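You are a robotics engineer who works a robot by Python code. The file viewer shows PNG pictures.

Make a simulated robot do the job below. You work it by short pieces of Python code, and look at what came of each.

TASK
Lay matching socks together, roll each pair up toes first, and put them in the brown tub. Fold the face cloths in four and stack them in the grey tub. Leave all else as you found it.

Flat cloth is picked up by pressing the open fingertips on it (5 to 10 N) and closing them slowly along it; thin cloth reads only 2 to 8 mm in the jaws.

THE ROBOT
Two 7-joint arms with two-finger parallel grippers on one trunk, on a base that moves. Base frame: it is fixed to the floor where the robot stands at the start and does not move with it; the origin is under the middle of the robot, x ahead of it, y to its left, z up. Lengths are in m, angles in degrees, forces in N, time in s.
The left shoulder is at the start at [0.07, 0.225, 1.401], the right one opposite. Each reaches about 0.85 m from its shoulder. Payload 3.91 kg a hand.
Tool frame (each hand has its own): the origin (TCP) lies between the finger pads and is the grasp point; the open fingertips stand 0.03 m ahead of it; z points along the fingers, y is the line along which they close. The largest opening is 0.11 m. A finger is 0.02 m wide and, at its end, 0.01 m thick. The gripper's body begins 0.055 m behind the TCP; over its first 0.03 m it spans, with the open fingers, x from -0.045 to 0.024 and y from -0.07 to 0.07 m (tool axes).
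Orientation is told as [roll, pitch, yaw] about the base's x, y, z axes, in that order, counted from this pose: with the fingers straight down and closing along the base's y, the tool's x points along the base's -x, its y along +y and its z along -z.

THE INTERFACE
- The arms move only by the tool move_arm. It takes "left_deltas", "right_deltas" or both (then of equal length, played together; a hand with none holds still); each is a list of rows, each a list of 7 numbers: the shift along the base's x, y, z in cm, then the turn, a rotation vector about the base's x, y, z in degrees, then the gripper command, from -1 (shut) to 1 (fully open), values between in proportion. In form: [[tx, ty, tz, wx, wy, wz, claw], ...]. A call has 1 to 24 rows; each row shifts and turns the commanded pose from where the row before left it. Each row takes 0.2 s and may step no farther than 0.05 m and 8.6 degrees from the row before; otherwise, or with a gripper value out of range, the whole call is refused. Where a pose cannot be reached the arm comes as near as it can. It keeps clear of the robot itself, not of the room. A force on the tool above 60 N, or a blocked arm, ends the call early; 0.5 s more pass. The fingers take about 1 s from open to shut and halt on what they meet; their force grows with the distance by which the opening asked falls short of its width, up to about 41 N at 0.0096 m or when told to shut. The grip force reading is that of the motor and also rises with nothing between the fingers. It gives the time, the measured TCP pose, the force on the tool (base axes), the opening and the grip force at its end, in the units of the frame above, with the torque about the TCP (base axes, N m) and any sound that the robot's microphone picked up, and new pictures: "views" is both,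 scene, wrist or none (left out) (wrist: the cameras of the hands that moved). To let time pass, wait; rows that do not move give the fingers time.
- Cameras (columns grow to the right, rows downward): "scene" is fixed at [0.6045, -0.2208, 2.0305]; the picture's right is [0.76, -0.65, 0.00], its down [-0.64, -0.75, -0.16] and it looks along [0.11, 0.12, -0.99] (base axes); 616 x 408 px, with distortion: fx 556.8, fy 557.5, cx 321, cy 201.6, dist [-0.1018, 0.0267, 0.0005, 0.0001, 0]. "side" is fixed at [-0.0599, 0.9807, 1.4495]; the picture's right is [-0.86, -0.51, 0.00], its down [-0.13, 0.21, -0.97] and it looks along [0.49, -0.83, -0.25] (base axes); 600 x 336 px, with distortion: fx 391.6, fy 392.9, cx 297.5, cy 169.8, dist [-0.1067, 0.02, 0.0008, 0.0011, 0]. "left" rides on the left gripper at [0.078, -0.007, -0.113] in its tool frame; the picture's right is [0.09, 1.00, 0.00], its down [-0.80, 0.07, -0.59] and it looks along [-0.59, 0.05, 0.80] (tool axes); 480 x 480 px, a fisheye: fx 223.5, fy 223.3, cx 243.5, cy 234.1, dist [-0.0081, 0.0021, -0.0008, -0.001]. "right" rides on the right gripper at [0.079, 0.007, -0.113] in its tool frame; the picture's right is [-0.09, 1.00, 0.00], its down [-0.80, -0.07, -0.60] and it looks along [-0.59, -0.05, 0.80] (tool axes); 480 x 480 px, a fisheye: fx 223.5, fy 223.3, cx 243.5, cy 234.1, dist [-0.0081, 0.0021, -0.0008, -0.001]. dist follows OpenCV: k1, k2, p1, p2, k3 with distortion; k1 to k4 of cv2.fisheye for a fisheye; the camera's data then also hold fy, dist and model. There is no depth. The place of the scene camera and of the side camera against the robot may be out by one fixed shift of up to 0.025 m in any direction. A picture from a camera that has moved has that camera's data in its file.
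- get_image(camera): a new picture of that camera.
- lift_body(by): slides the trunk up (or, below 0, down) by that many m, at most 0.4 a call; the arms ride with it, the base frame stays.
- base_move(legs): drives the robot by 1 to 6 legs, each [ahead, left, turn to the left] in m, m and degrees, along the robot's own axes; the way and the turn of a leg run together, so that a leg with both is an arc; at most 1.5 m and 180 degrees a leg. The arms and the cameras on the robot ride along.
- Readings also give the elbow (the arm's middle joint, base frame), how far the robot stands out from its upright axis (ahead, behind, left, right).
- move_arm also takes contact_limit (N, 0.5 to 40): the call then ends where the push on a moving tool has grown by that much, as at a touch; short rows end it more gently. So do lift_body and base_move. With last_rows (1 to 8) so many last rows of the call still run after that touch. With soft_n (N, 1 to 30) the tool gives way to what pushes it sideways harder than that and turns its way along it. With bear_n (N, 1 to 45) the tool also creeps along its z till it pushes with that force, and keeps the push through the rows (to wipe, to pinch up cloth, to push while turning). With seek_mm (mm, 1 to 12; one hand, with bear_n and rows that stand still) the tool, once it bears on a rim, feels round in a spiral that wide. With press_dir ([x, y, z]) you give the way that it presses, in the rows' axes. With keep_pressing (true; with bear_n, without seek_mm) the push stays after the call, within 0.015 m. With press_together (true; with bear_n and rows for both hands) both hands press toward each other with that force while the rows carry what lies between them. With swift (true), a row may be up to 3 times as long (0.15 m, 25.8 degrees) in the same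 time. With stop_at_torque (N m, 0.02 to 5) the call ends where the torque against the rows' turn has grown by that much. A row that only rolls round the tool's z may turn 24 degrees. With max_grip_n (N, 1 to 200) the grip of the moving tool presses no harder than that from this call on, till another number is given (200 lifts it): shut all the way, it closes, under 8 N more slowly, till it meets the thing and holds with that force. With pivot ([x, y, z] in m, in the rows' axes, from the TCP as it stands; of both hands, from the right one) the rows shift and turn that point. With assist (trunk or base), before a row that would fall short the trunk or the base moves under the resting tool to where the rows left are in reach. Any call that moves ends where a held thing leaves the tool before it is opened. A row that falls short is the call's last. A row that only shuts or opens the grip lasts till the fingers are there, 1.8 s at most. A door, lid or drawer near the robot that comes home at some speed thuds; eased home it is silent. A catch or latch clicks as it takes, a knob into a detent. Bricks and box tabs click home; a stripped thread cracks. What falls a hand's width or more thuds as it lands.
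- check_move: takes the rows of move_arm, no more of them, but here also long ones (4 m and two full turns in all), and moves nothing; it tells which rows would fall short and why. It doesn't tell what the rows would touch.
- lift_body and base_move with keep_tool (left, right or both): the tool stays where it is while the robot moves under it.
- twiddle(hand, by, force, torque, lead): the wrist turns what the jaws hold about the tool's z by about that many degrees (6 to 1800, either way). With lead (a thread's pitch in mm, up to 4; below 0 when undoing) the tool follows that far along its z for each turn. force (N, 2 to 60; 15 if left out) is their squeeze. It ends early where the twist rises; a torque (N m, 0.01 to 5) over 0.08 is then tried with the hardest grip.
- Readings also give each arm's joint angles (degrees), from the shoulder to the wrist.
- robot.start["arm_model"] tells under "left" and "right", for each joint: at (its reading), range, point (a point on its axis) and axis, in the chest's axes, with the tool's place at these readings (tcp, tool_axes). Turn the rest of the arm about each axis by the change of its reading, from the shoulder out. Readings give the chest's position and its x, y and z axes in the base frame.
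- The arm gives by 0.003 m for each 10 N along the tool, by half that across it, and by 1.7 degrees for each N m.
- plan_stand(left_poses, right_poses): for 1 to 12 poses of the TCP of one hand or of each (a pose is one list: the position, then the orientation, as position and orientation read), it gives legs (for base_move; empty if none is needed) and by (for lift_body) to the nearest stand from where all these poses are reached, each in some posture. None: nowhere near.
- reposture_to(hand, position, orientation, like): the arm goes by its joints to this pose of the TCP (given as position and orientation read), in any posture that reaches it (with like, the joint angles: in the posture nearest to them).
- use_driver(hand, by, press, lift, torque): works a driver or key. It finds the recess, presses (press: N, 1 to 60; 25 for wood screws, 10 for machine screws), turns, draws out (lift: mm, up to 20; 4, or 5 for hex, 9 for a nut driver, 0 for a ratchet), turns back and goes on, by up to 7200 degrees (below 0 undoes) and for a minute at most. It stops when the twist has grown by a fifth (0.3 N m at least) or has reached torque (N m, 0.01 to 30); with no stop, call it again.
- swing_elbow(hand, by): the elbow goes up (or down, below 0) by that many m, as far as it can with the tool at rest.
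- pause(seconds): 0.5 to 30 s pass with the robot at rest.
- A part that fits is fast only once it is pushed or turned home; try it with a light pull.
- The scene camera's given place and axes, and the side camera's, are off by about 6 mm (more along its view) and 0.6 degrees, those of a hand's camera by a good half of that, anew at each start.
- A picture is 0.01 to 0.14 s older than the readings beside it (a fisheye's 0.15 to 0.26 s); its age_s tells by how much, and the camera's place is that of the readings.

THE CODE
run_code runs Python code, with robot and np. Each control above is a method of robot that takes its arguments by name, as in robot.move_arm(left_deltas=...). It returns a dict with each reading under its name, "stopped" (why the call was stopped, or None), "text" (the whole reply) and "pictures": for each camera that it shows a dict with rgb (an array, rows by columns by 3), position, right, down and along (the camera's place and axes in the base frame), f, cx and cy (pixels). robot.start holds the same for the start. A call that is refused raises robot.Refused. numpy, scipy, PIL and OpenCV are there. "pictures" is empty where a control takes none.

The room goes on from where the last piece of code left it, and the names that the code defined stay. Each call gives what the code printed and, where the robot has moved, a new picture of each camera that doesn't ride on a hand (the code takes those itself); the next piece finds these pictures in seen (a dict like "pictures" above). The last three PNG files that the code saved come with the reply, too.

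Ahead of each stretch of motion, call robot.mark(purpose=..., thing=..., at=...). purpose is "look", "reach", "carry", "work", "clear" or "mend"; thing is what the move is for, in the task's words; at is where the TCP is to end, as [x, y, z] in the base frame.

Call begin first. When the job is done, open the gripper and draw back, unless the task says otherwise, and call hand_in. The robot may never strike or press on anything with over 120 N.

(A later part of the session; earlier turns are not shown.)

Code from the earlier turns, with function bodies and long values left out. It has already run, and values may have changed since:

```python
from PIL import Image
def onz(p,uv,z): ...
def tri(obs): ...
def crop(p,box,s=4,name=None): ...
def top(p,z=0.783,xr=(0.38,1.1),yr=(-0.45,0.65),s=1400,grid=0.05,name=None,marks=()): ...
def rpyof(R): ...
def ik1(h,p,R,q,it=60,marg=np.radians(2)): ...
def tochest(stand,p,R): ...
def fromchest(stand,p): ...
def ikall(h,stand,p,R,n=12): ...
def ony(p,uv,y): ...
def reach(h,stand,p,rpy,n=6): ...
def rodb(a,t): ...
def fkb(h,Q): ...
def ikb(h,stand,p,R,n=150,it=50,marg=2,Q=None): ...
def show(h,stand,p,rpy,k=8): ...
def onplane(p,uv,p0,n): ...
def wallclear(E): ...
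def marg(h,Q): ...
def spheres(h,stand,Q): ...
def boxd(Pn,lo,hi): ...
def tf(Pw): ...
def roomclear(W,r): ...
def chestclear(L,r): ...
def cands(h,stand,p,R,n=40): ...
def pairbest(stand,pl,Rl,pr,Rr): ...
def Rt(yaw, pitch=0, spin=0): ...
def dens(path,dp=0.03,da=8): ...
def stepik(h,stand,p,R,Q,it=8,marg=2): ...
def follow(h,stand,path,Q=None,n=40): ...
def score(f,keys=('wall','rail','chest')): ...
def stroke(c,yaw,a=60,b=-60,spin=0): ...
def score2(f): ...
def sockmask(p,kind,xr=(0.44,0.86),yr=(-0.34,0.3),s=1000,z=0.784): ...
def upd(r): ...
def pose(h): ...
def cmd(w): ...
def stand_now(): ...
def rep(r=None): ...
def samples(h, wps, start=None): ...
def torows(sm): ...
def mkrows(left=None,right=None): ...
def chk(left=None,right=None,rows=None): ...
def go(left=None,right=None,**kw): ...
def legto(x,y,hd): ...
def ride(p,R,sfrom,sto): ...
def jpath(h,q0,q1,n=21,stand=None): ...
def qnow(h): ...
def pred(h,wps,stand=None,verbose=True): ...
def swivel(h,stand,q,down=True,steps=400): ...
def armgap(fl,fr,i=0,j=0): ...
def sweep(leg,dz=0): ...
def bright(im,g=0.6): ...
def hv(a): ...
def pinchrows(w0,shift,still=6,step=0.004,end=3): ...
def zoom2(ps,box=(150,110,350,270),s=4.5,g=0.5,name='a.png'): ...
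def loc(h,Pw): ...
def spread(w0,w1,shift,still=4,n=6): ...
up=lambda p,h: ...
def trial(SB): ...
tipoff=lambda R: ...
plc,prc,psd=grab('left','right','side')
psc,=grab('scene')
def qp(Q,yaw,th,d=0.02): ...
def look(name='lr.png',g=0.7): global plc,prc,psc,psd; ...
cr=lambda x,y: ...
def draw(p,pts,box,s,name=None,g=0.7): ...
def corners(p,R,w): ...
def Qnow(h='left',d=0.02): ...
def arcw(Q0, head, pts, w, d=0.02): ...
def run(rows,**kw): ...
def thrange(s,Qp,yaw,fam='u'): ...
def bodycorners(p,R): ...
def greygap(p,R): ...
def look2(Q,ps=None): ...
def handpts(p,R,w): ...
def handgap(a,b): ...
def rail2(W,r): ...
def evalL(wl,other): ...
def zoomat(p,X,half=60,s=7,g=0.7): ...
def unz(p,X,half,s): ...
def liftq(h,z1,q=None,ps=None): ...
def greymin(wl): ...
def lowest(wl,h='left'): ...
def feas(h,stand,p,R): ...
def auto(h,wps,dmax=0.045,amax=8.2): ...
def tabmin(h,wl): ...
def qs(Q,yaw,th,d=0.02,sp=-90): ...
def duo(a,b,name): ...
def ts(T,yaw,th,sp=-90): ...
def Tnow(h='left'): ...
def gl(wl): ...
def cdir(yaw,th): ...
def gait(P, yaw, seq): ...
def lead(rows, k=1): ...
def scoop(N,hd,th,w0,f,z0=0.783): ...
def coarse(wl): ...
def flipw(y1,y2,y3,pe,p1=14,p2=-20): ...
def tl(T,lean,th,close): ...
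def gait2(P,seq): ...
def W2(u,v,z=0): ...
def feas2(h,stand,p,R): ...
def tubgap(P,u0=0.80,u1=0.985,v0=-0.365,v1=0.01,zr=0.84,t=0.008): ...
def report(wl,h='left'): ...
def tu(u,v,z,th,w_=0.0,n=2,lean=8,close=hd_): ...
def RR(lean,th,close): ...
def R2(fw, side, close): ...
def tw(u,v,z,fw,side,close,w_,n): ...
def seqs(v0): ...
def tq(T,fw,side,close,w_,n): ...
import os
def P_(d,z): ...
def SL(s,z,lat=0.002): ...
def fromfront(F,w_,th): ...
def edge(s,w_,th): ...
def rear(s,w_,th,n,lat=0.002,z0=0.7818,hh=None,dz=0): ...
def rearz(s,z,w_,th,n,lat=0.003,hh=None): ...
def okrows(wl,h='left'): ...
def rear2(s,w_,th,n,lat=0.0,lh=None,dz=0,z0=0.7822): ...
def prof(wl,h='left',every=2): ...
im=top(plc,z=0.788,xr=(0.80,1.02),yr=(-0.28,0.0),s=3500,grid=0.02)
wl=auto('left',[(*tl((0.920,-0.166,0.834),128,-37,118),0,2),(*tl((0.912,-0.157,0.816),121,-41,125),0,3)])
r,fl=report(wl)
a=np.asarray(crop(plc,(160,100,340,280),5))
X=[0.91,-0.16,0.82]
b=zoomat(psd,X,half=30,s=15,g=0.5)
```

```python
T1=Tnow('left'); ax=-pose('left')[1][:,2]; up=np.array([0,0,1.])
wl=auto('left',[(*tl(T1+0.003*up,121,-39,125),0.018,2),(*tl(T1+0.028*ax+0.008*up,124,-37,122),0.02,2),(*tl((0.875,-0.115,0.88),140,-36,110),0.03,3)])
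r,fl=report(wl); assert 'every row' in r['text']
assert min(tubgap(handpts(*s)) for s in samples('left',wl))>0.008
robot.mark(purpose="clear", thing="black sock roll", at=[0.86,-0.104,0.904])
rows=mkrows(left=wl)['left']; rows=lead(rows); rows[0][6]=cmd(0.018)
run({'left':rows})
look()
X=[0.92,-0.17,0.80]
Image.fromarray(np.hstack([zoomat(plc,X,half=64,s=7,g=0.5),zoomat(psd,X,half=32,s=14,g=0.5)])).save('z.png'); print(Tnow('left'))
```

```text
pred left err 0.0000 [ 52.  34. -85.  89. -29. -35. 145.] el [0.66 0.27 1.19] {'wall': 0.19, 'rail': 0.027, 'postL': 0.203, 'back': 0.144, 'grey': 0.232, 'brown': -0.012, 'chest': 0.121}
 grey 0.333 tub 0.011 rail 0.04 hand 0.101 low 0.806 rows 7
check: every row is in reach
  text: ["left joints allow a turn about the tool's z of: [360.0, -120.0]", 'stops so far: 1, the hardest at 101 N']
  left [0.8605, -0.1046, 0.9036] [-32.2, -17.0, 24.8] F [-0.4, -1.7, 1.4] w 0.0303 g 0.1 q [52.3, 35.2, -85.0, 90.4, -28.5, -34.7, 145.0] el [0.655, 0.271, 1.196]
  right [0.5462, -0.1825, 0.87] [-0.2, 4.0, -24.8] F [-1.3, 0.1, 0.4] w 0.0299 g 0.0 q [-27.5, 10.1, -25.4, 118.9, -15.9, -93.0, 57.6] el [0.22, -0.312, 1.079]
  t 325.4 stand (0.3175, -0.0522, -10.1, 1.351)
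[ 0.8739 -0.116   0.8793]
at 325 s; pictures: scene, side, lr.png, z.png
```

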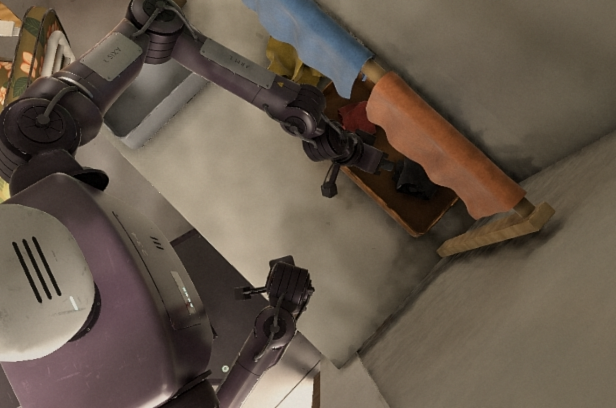

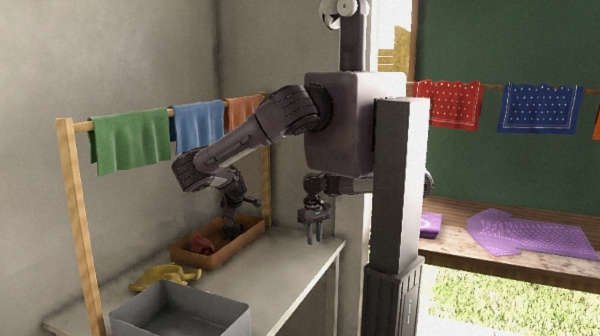

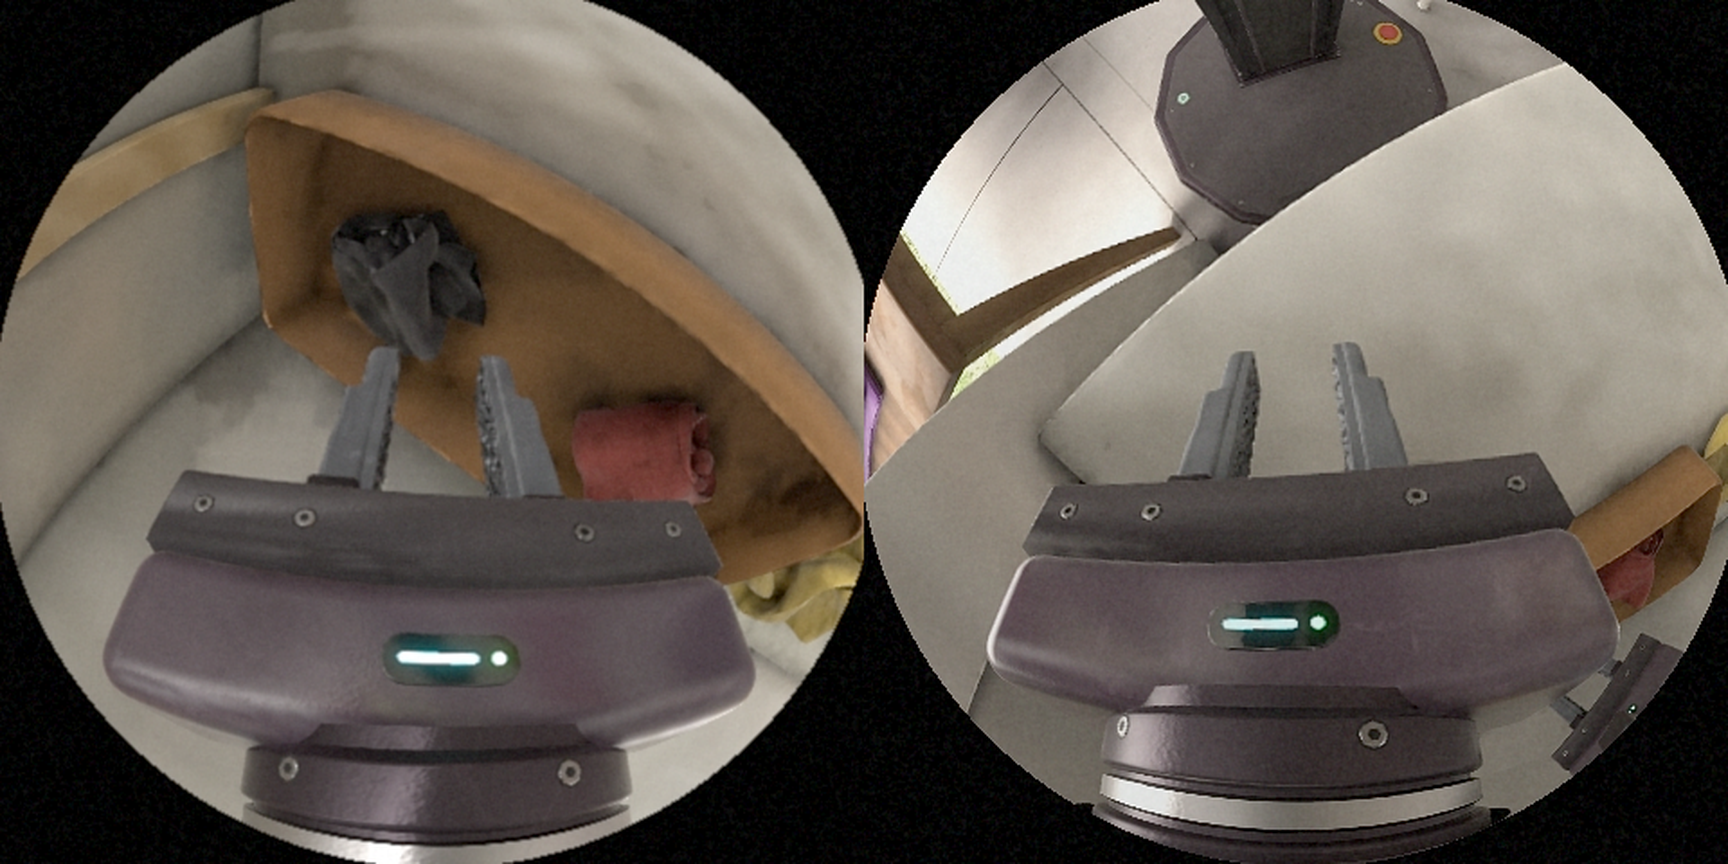

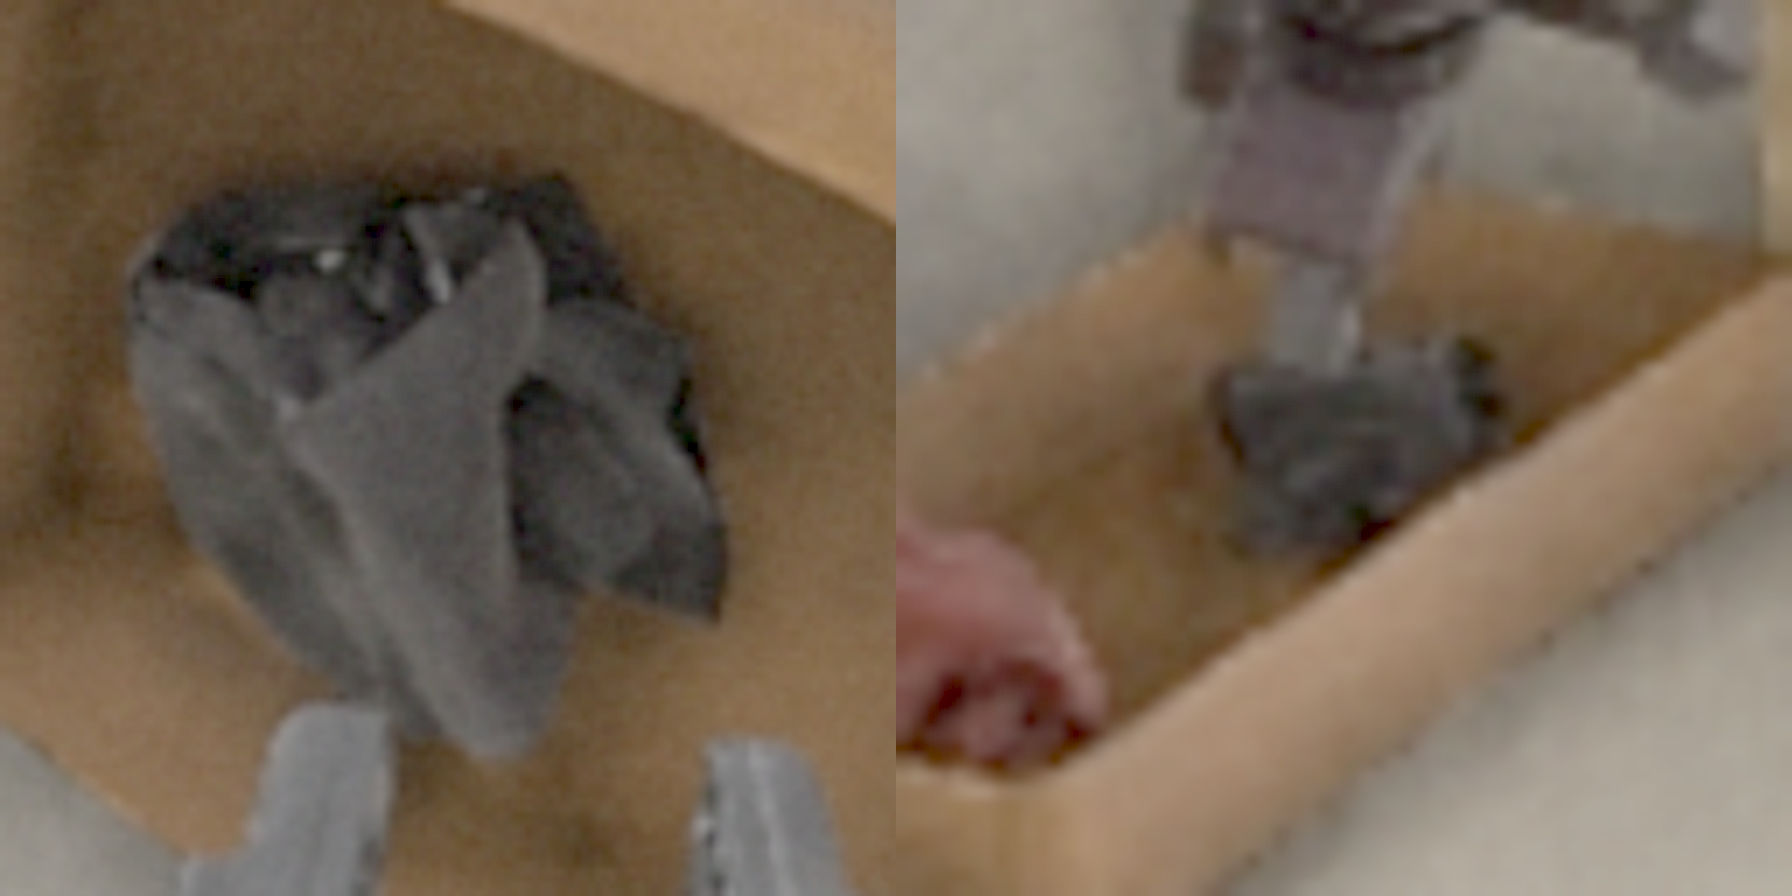

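```python
X=[0.92,-0.17,0.80]
Image.fromarray(np.hstack([zoomat(psc,X,half=30,s=15,g=0.42),zoomat(plc,X,half=50,s=9,g=0.42)])).save('z.png')
fl_=unz(plc,X,64,7); fs=unz(psd,X,32,14)
print(tri([(plc,fl_(500,757)),(psd,fs(1212-896,372))]))
print(tri([(plc,fl_(290,420)),(psd,fs(1445-896,345))]))
print(tri([(plc,fl_(718,622)),(psd,fs(1215-896,550))]))
for q in [(718,622),(565,178),(130,280)]: print(onz(plc,fl_(*q),0.79).round(3))
print(plc['position'])
```

```text
(array([ 0.9391, -0.1328,  0.8321]), [array([-0.8,  1.3]), array([0.2, 0.3])])
(array([ 0.8938, -0.1798,  0.8363]), [array([ 0.6, -1.7]), array([-0.3, -0.3])])
(array([ 0.9321, -0.1205,  0.7844]), [array([ 0. , -0.1]), array([-0., -0.])])
[[ 0.927 -0.12   0.79 ]]
[[ 0.87  -0.173  0.79 ]]
[[ 0.94  -0.249  0.79 ]]
[ 0.7439 -0.0997  0.9739]
at 325 s; pictures: z.png
```

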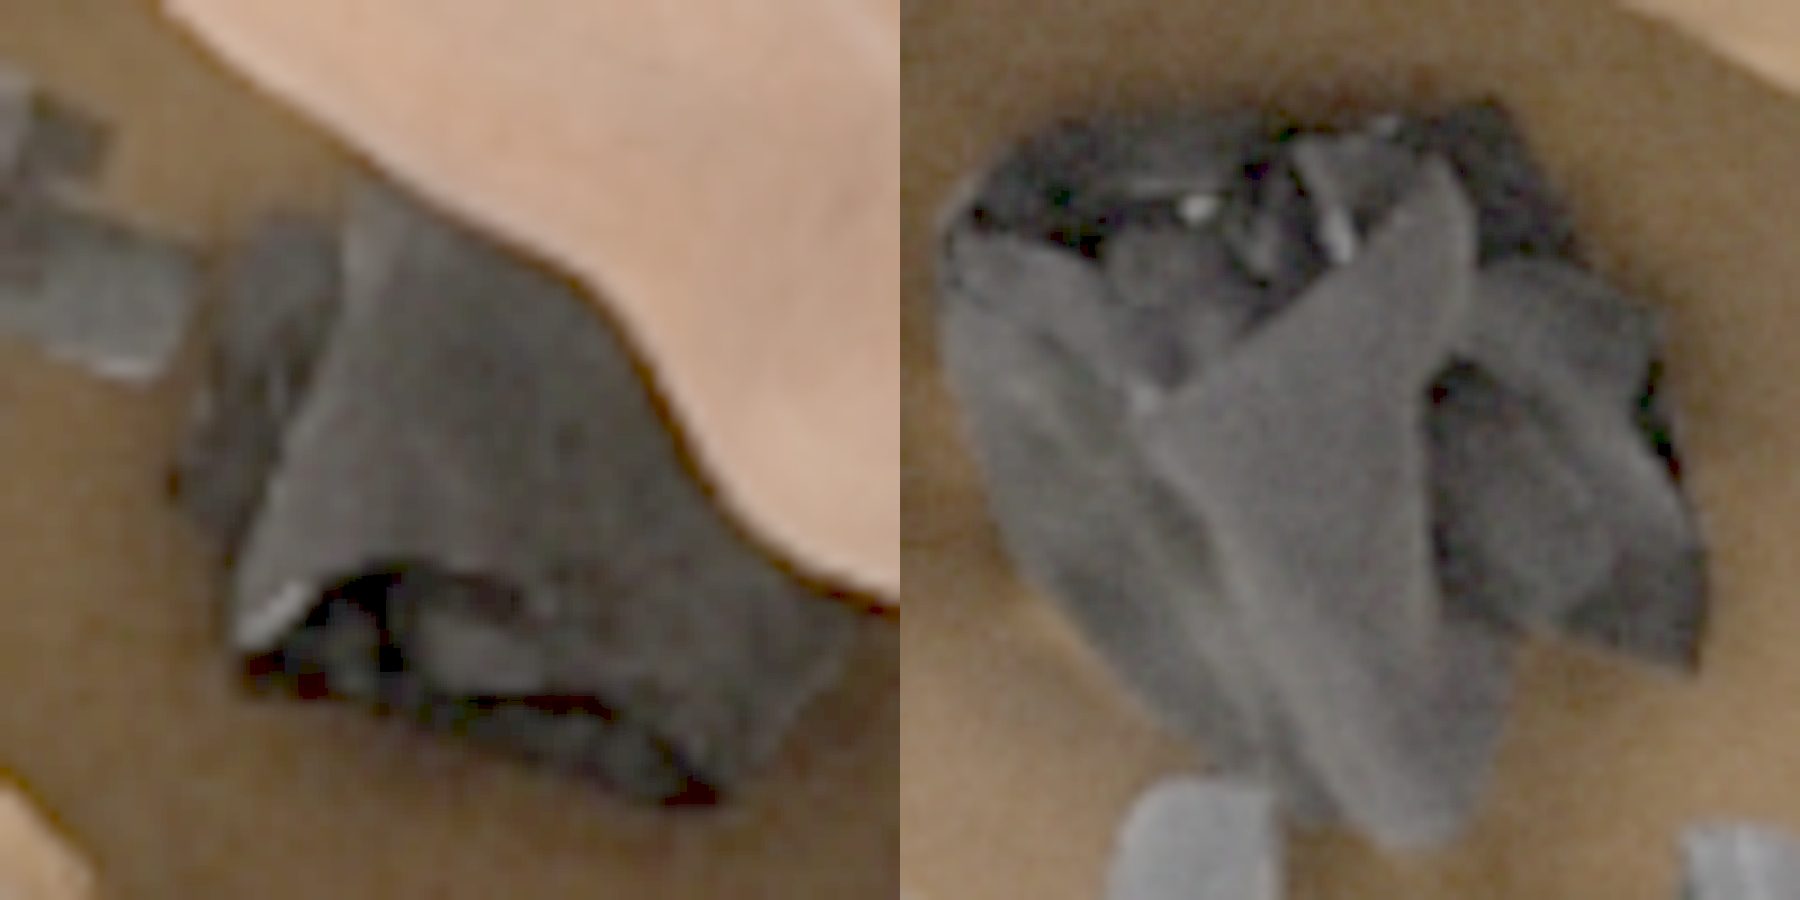

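```python
Tg=np.array([0.9285,-0.1675,0.811]); R_=tl(Tg,134,-33,133)[1]; ax=-R_[:,2]
wl=auto('left',[(*tl(Tg+0.052*ax+[0,0,0.006],136,-34,128),0.052,3),(*tl(Tg,134,-33,133),0.052,3)])
r,fl=report(wl); assert 'every row' in r['text']
assert min(tubgap(handpts(*s)) for s in samples('left',wl))>0.008
robot.mark(purpose="mend", thing="loose black sock roll", at=[0.917,-0.156,0.836])
run({'left':lead(mkrows(left=wl)['left'])})
look()
X=[0.925,-0.17,0.81]
Image.fromarray(np.hstack([zoomat(plc,X,half=90,s=5,g=0.5),zoomat(psc,X,half=30,s=15,g=0.45)])).save('z.png'); print(Tnow('left'))
```

```text
pred left err 0.0000 [ 49.  14. -78.  54. -29. -22. 155.] el [0.66 0.17 1.16] {'wall': 0.163, 'rail': 0.026, 'postL': 0.203, 'back': 0.134, 'grey': 0.244, 'brown': -0.014, 'chest': 0.103}
 grey 0.334 tub 0.015 rail 0.039 hand 0.1 low 0.79 rows 6
check: every row is in reach
  text: ["left joints allow a turn about the tool's z of: [360.0, -90.0]", 'stops so far: 1, the hardest at 101 N']
  left [0.917, -0.1566, 0.8358] [-33.1, -0.5, 43.2] F [0.6, 0.8, 2.6] w 0.0524 g 0.1 q [45.4, 14.5, -70.9, 55.9, -29.3, -25.3, 149.5] el [0.648, 0.171, 1.149]
  right [0.5462, -0.183, 0.8699] [-0.2, 4.0, -24.8] F [-0.9, -0.3, 0.6] w 0.0299 g 0.1 q [-27.5, 10.2, -25.5, 118.9, -15.9, -92.9, 57.7] el [0.22, -0.312, 1.08]
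  t 327.0 stand (0.3176, -0.0523, -10.1, 1.3516)
[ 0.9284 -0.1684  0.8107]
at 327 s; pictures: scene, side, lr.png, z.png
```

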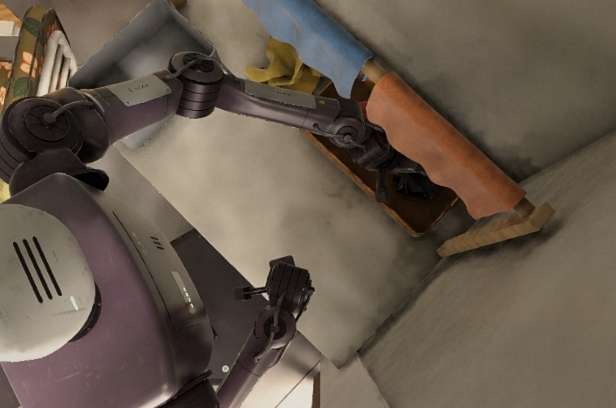

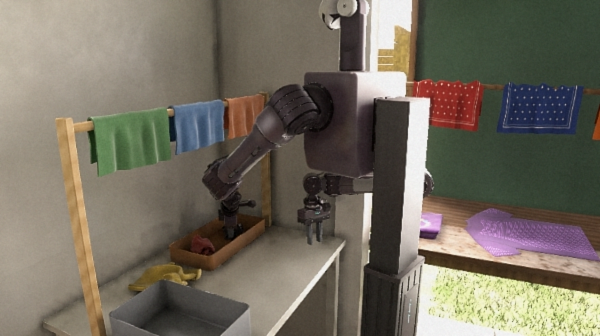

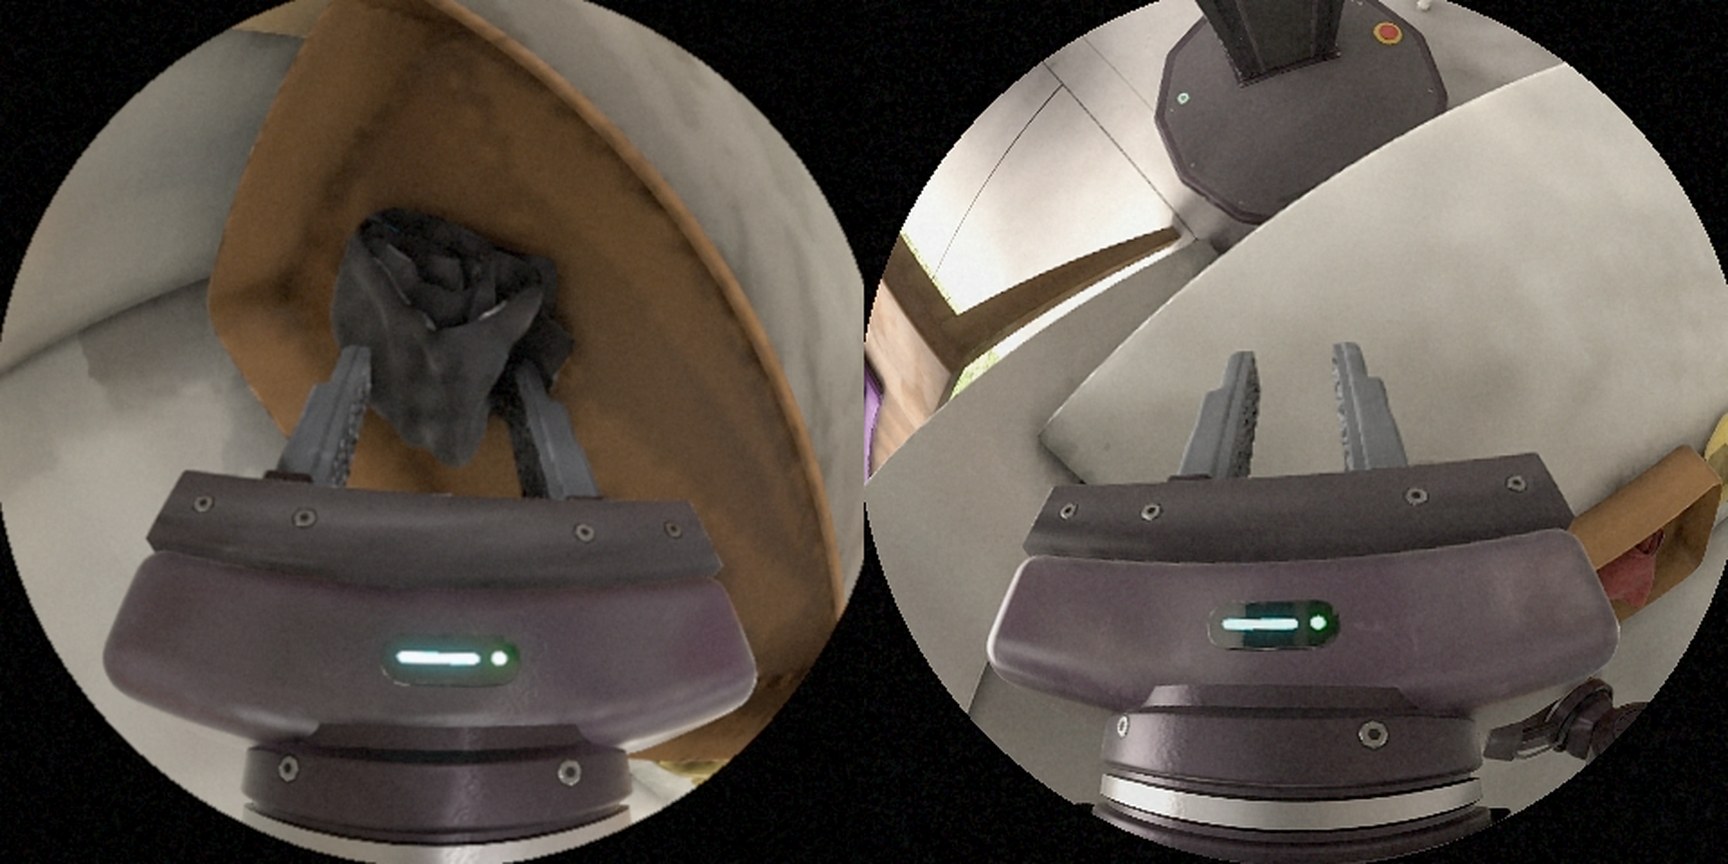

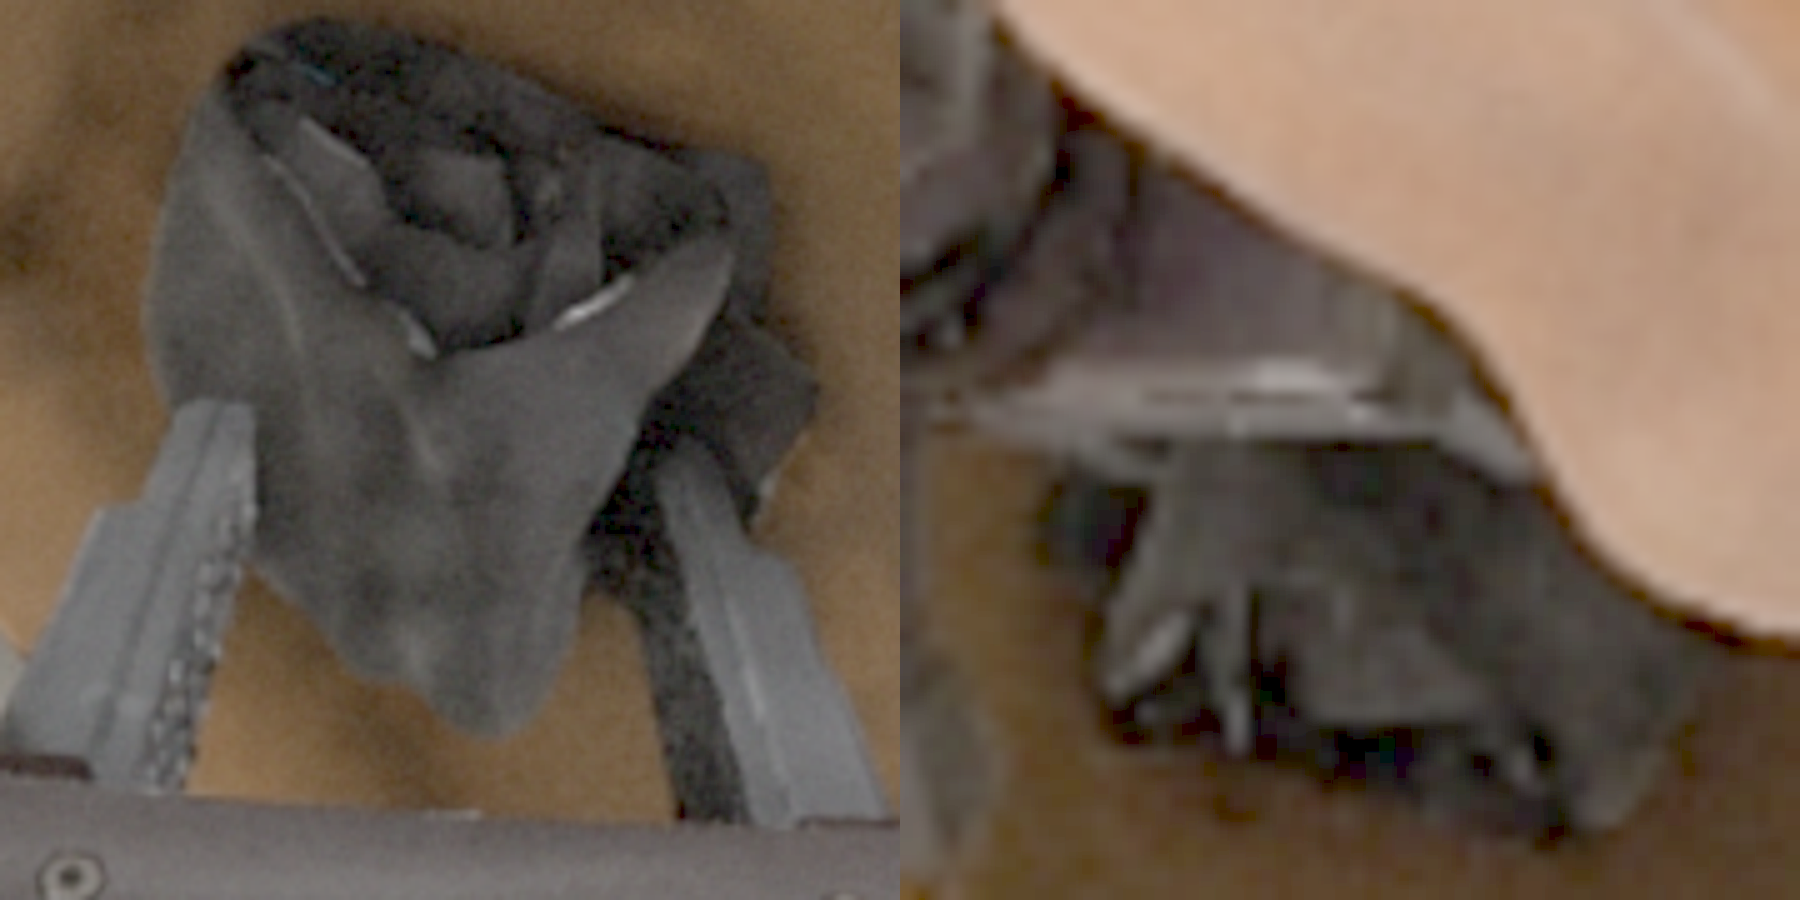

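```python
look()
```

```text
at 327 s; pictures: lr.png
```

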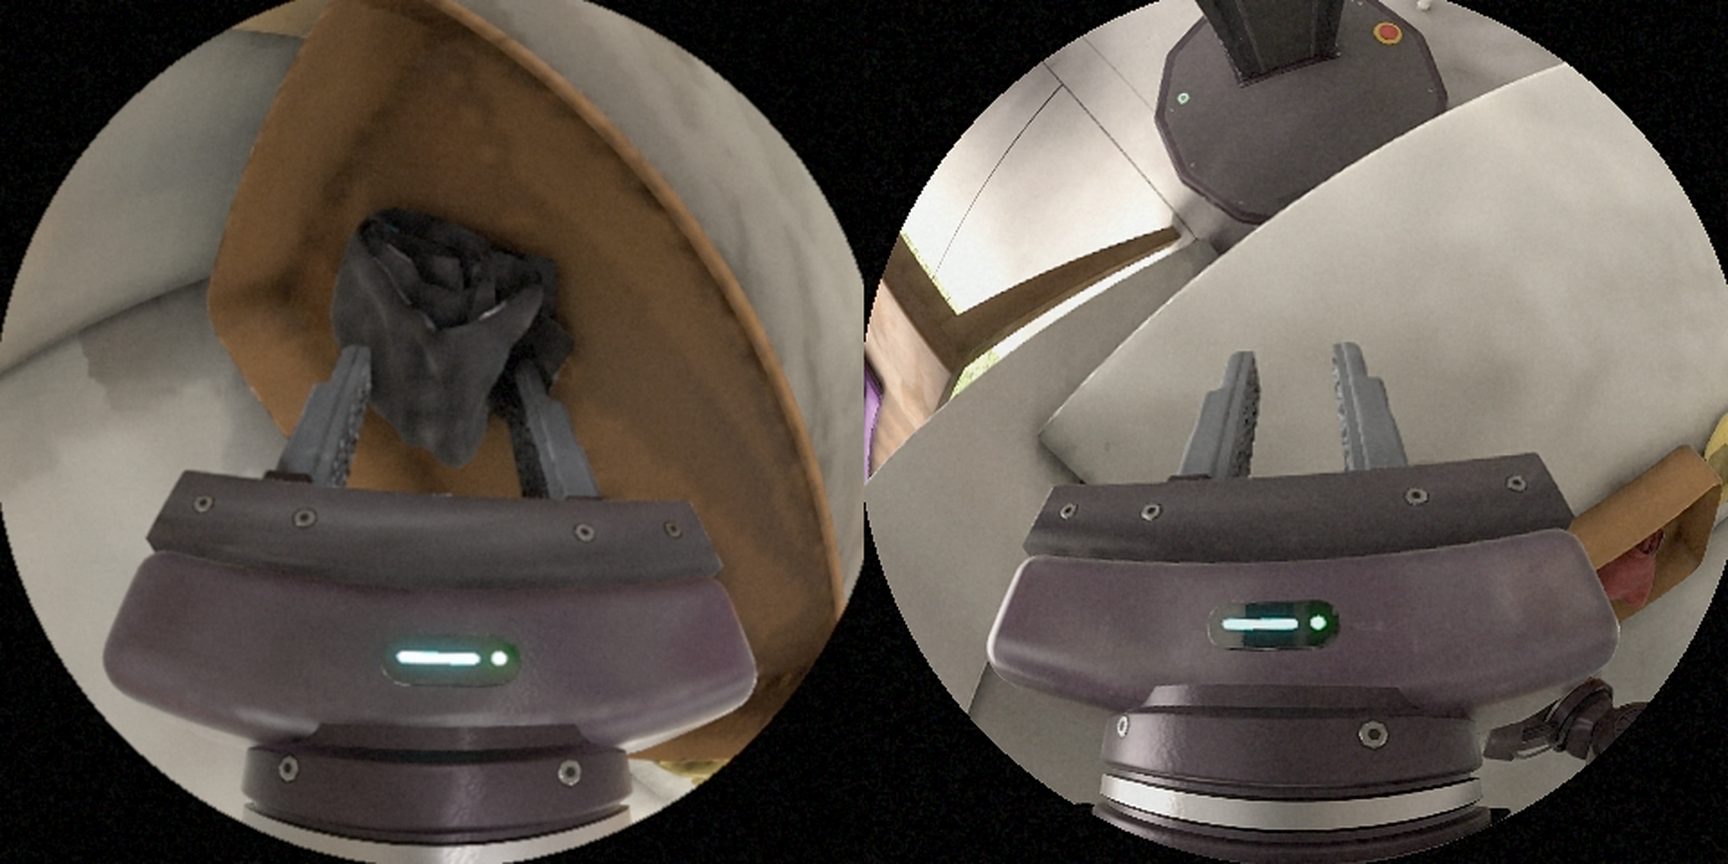

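```python
for nm in ['carry','land']:
    v=globals().get(nm)
    if v is not None:
        try:
            print(nm,[( (np.array(a)+0.03*b[:,2]).round(3).tolist(), b[:,2].round(2).tolist(), b[:,1].round(2).tolist(),c,d) for a,b,c,d in v])
        except Exception as e: print(nm,e)
rep()
```

```text
carry [([0.635, 0.0, 0.91], [-0.1, -0.18, -0.98], [0.81, 0.56, -0.19], 0, 3), ([0.7, -0.03, 0.965], [0.27, -0.38, -0.88], [0.46, 0.86, -0.23], 0, 3), ([0.8, -0.07, 0.985], [0.56, -0.39, -0.73], [0.21, 0.92, -0.33], 0, 3), ([0.905, -0.11, 0.975], [0.64, -0.43, -0.64], [0.22, 0.9, -0.38], 0, 3)]
land [([0.912, -0.125, 0.925], [0.58, -0.41, -0.71], [0.17, 0.91, -0.39], 0, 2), ([0.918, -0.15, 0.88], [0.5, -0.39, -0.78], [0.11, 0.92, -0.39], 0, 3), ([0.92, -0.165, 0.85], [0.42, -0.37, -0.83], [0.05, 0.92, -0.39], 0, 2)]
  left [0.917, -0.1566, 0.8358] [-33.1, -0.5, 43.2] F [0.6, 0.8, 2.6] w 0.0524 g 0.1 q [45.4, 14.5, -70.9, 55.9, -29.3, -25.3, 149.5] el [0.648, 0.171, 1.149]
  right [0.5462, -0.183, 0.8699] [-0.2, 4.0, -24.8] F [-0.9, -0.3, 0.6] w 0.0299 g 0.1 q [-27.5, 10.2, -25.5, 118.9, -15.9, -92.9, 57.7] el [0.22, -0.312, 1.08]
  t 327.0 stand (0.3176, -0.0523, -10.1, 1.3516)
at 327 s; pictures: none, as the robot has not moved
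```

```python
a=bright(np.asarray(crop(plc,(150,90,350,290),4.3)),0.5)
b=zoomat(psc,[0.92,-0.17,0.81],50,8.6,0.6)
Image.fromarray(np.hstack([a[:860],b[:860]])).save('a.png')
Image.fromarray(np.vstack([bright(np.asarray(crop(psc,(0,0,616,408),2)),0.8), np.pad(bright(np.asarray(crop(psd,(0,0,600,336),2)),0.8),((0,0),(0,32),(0,0)))])).save('b.png')
```

```text
at 327 s; pictures: a.png, b.png
```

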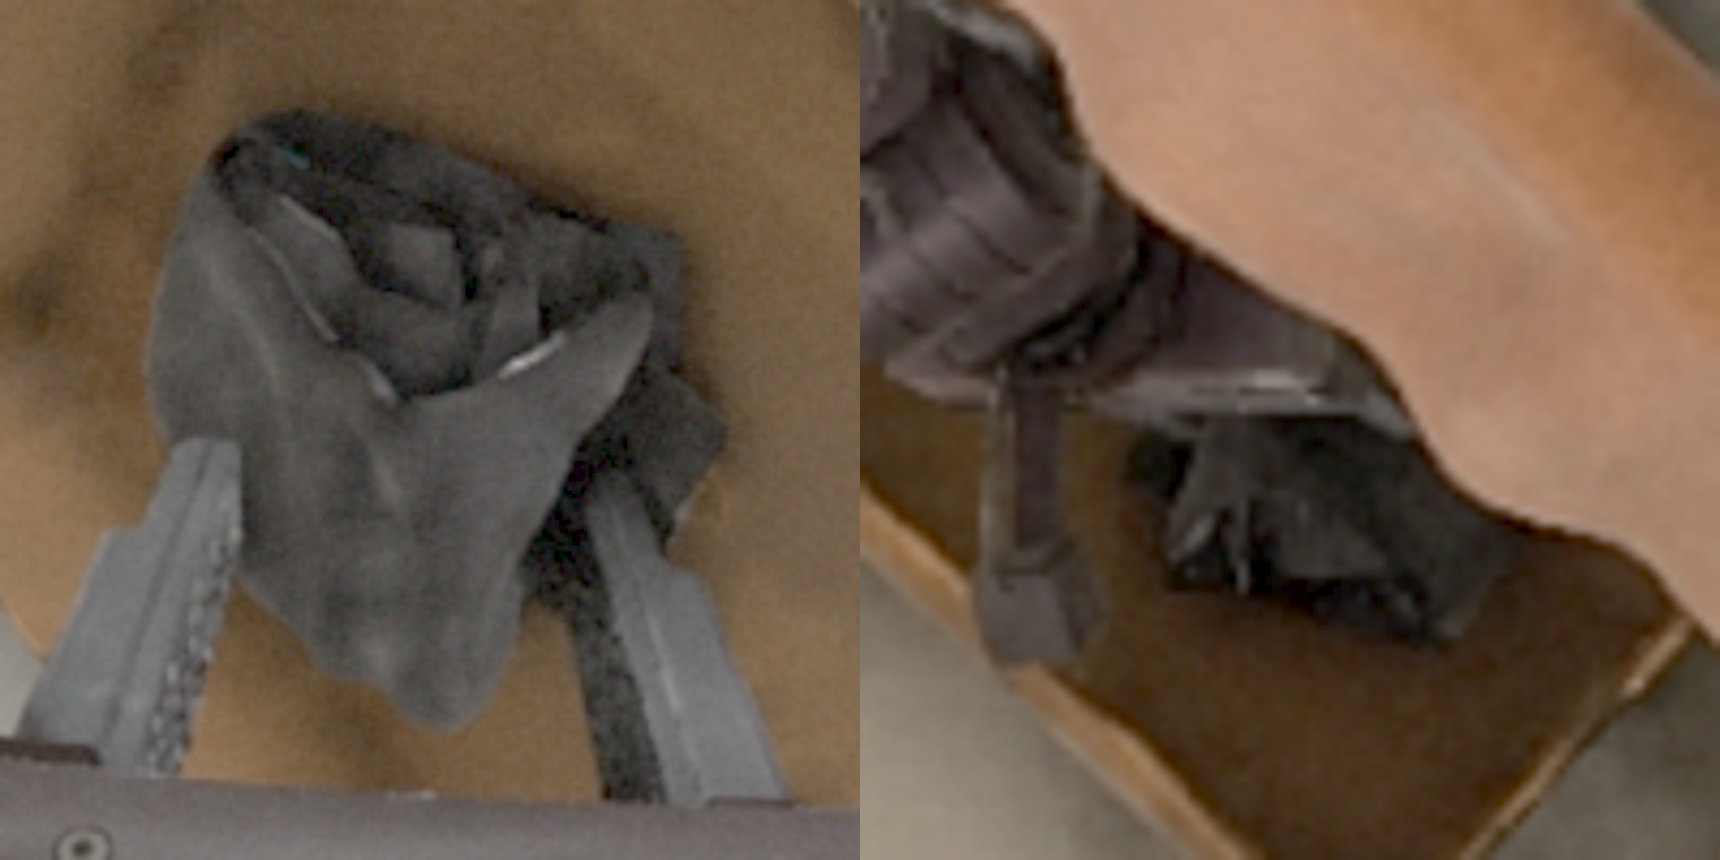

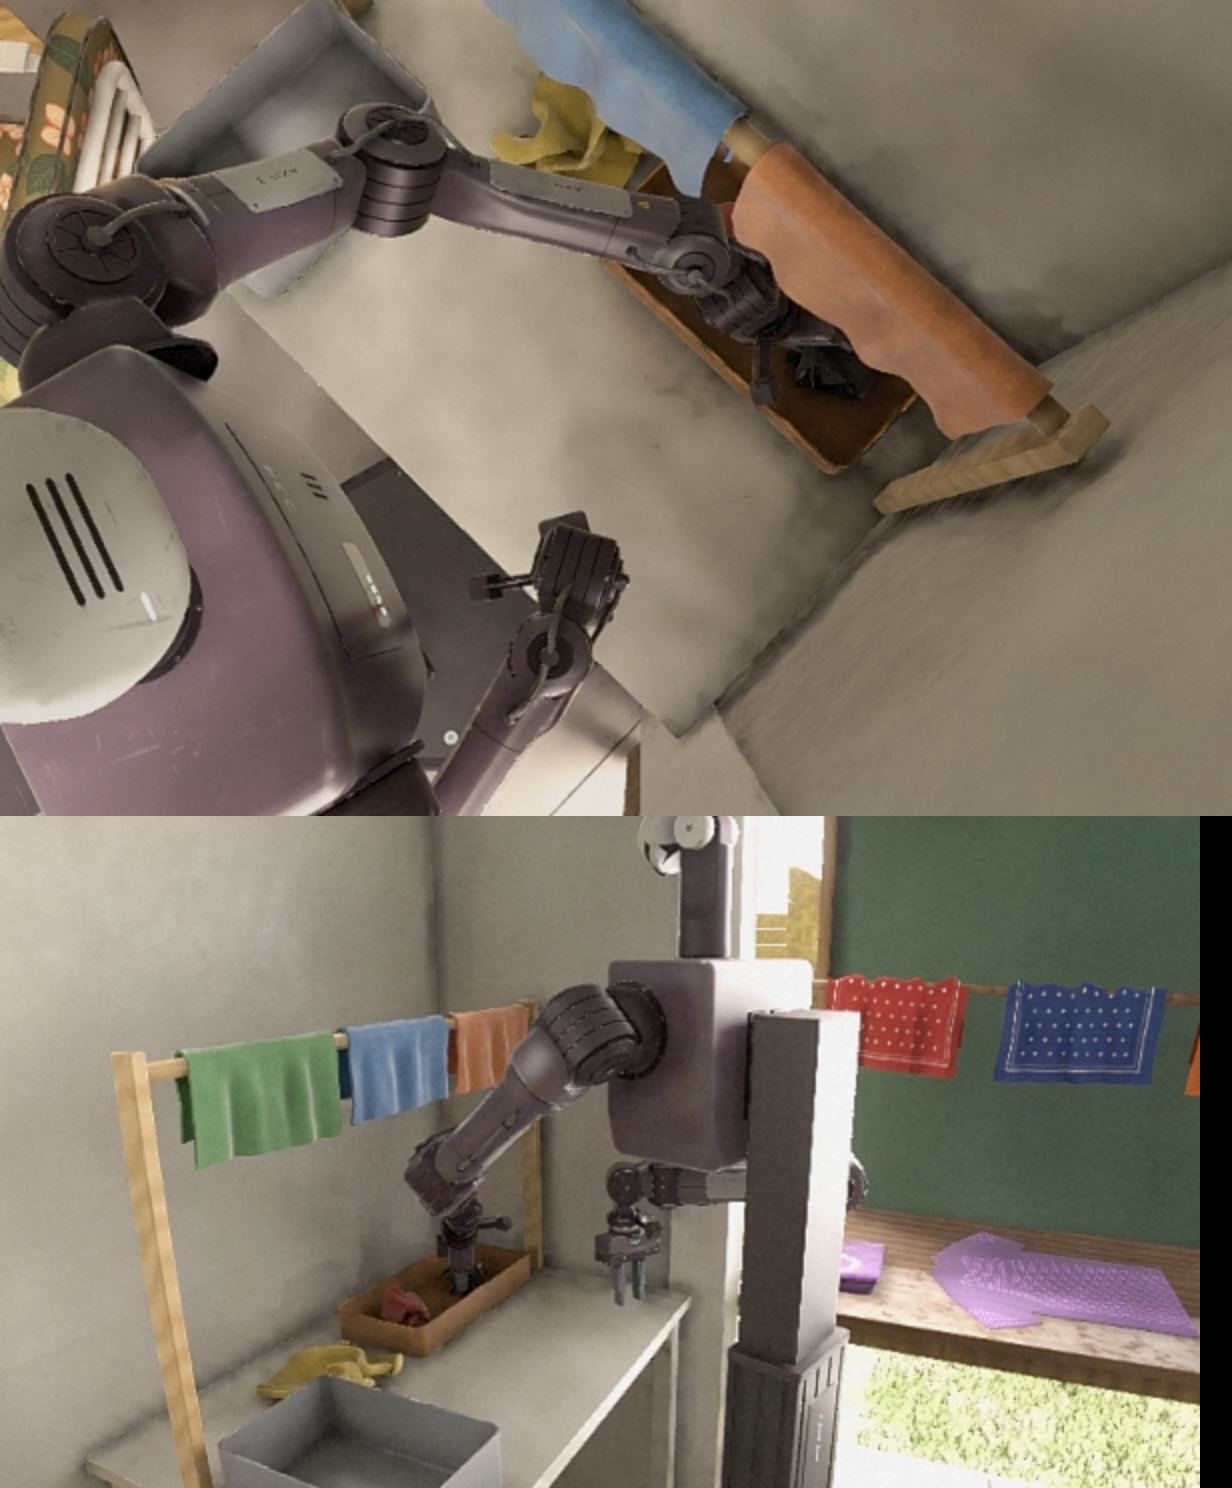

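```python
robot.mark(purpose='mend',thing='black pair of socks: grip the loose roll to wind it tighter',at=[0.917,-0.157,0.836])
rows=[[0,0,0,0,0,0,cmd(w)] for w in (0.04,0.028,0.016,0.006)]+[[0,0,0,0,0,0,-1.]]
run({'left':rows})
look()
a=bright(np.asarray(crop(plc,(150,90,350,290),4.3)),0.5)
b=zoomat(psc,[0.92,-0.17,0.81],50,8.6,0.6)
Image.fromarray(np.hstack([a[:860],b[:860]])).save('a.png')
```

```text
text: ["left joints allow a turn about the tool's z of: [360.0, -90.0]", 'stops so far: 1, the hardest at 101 N']
  left [0.9169, -0.1565, 0.8362] [-33.1, -0.3, 43.2] F [0.0, 0.4, 1.2] w 0.0078 g 35.9 q [45.4, 14.5, -70.6, 56.0, -29.6, -25.2, 149.5] el [0.648, 0.171, 1.149]
  right [0.5463, -0.1829, 0.8699] [-0.2, 4.0, -24.8] F [-0.9, -0.4, 0.7] w 0.0299 g 0.1 q [-27.5, 10.2, -25.5, 118.8, -15.9, -92.9, 57.7] el [0.22, -0.312, 1.08]
  t 329.7 stand (0.3175, -0.0522, -10.1, 1.3516)
at 330 s; pictures: scene, side, lr.png, a.png
```

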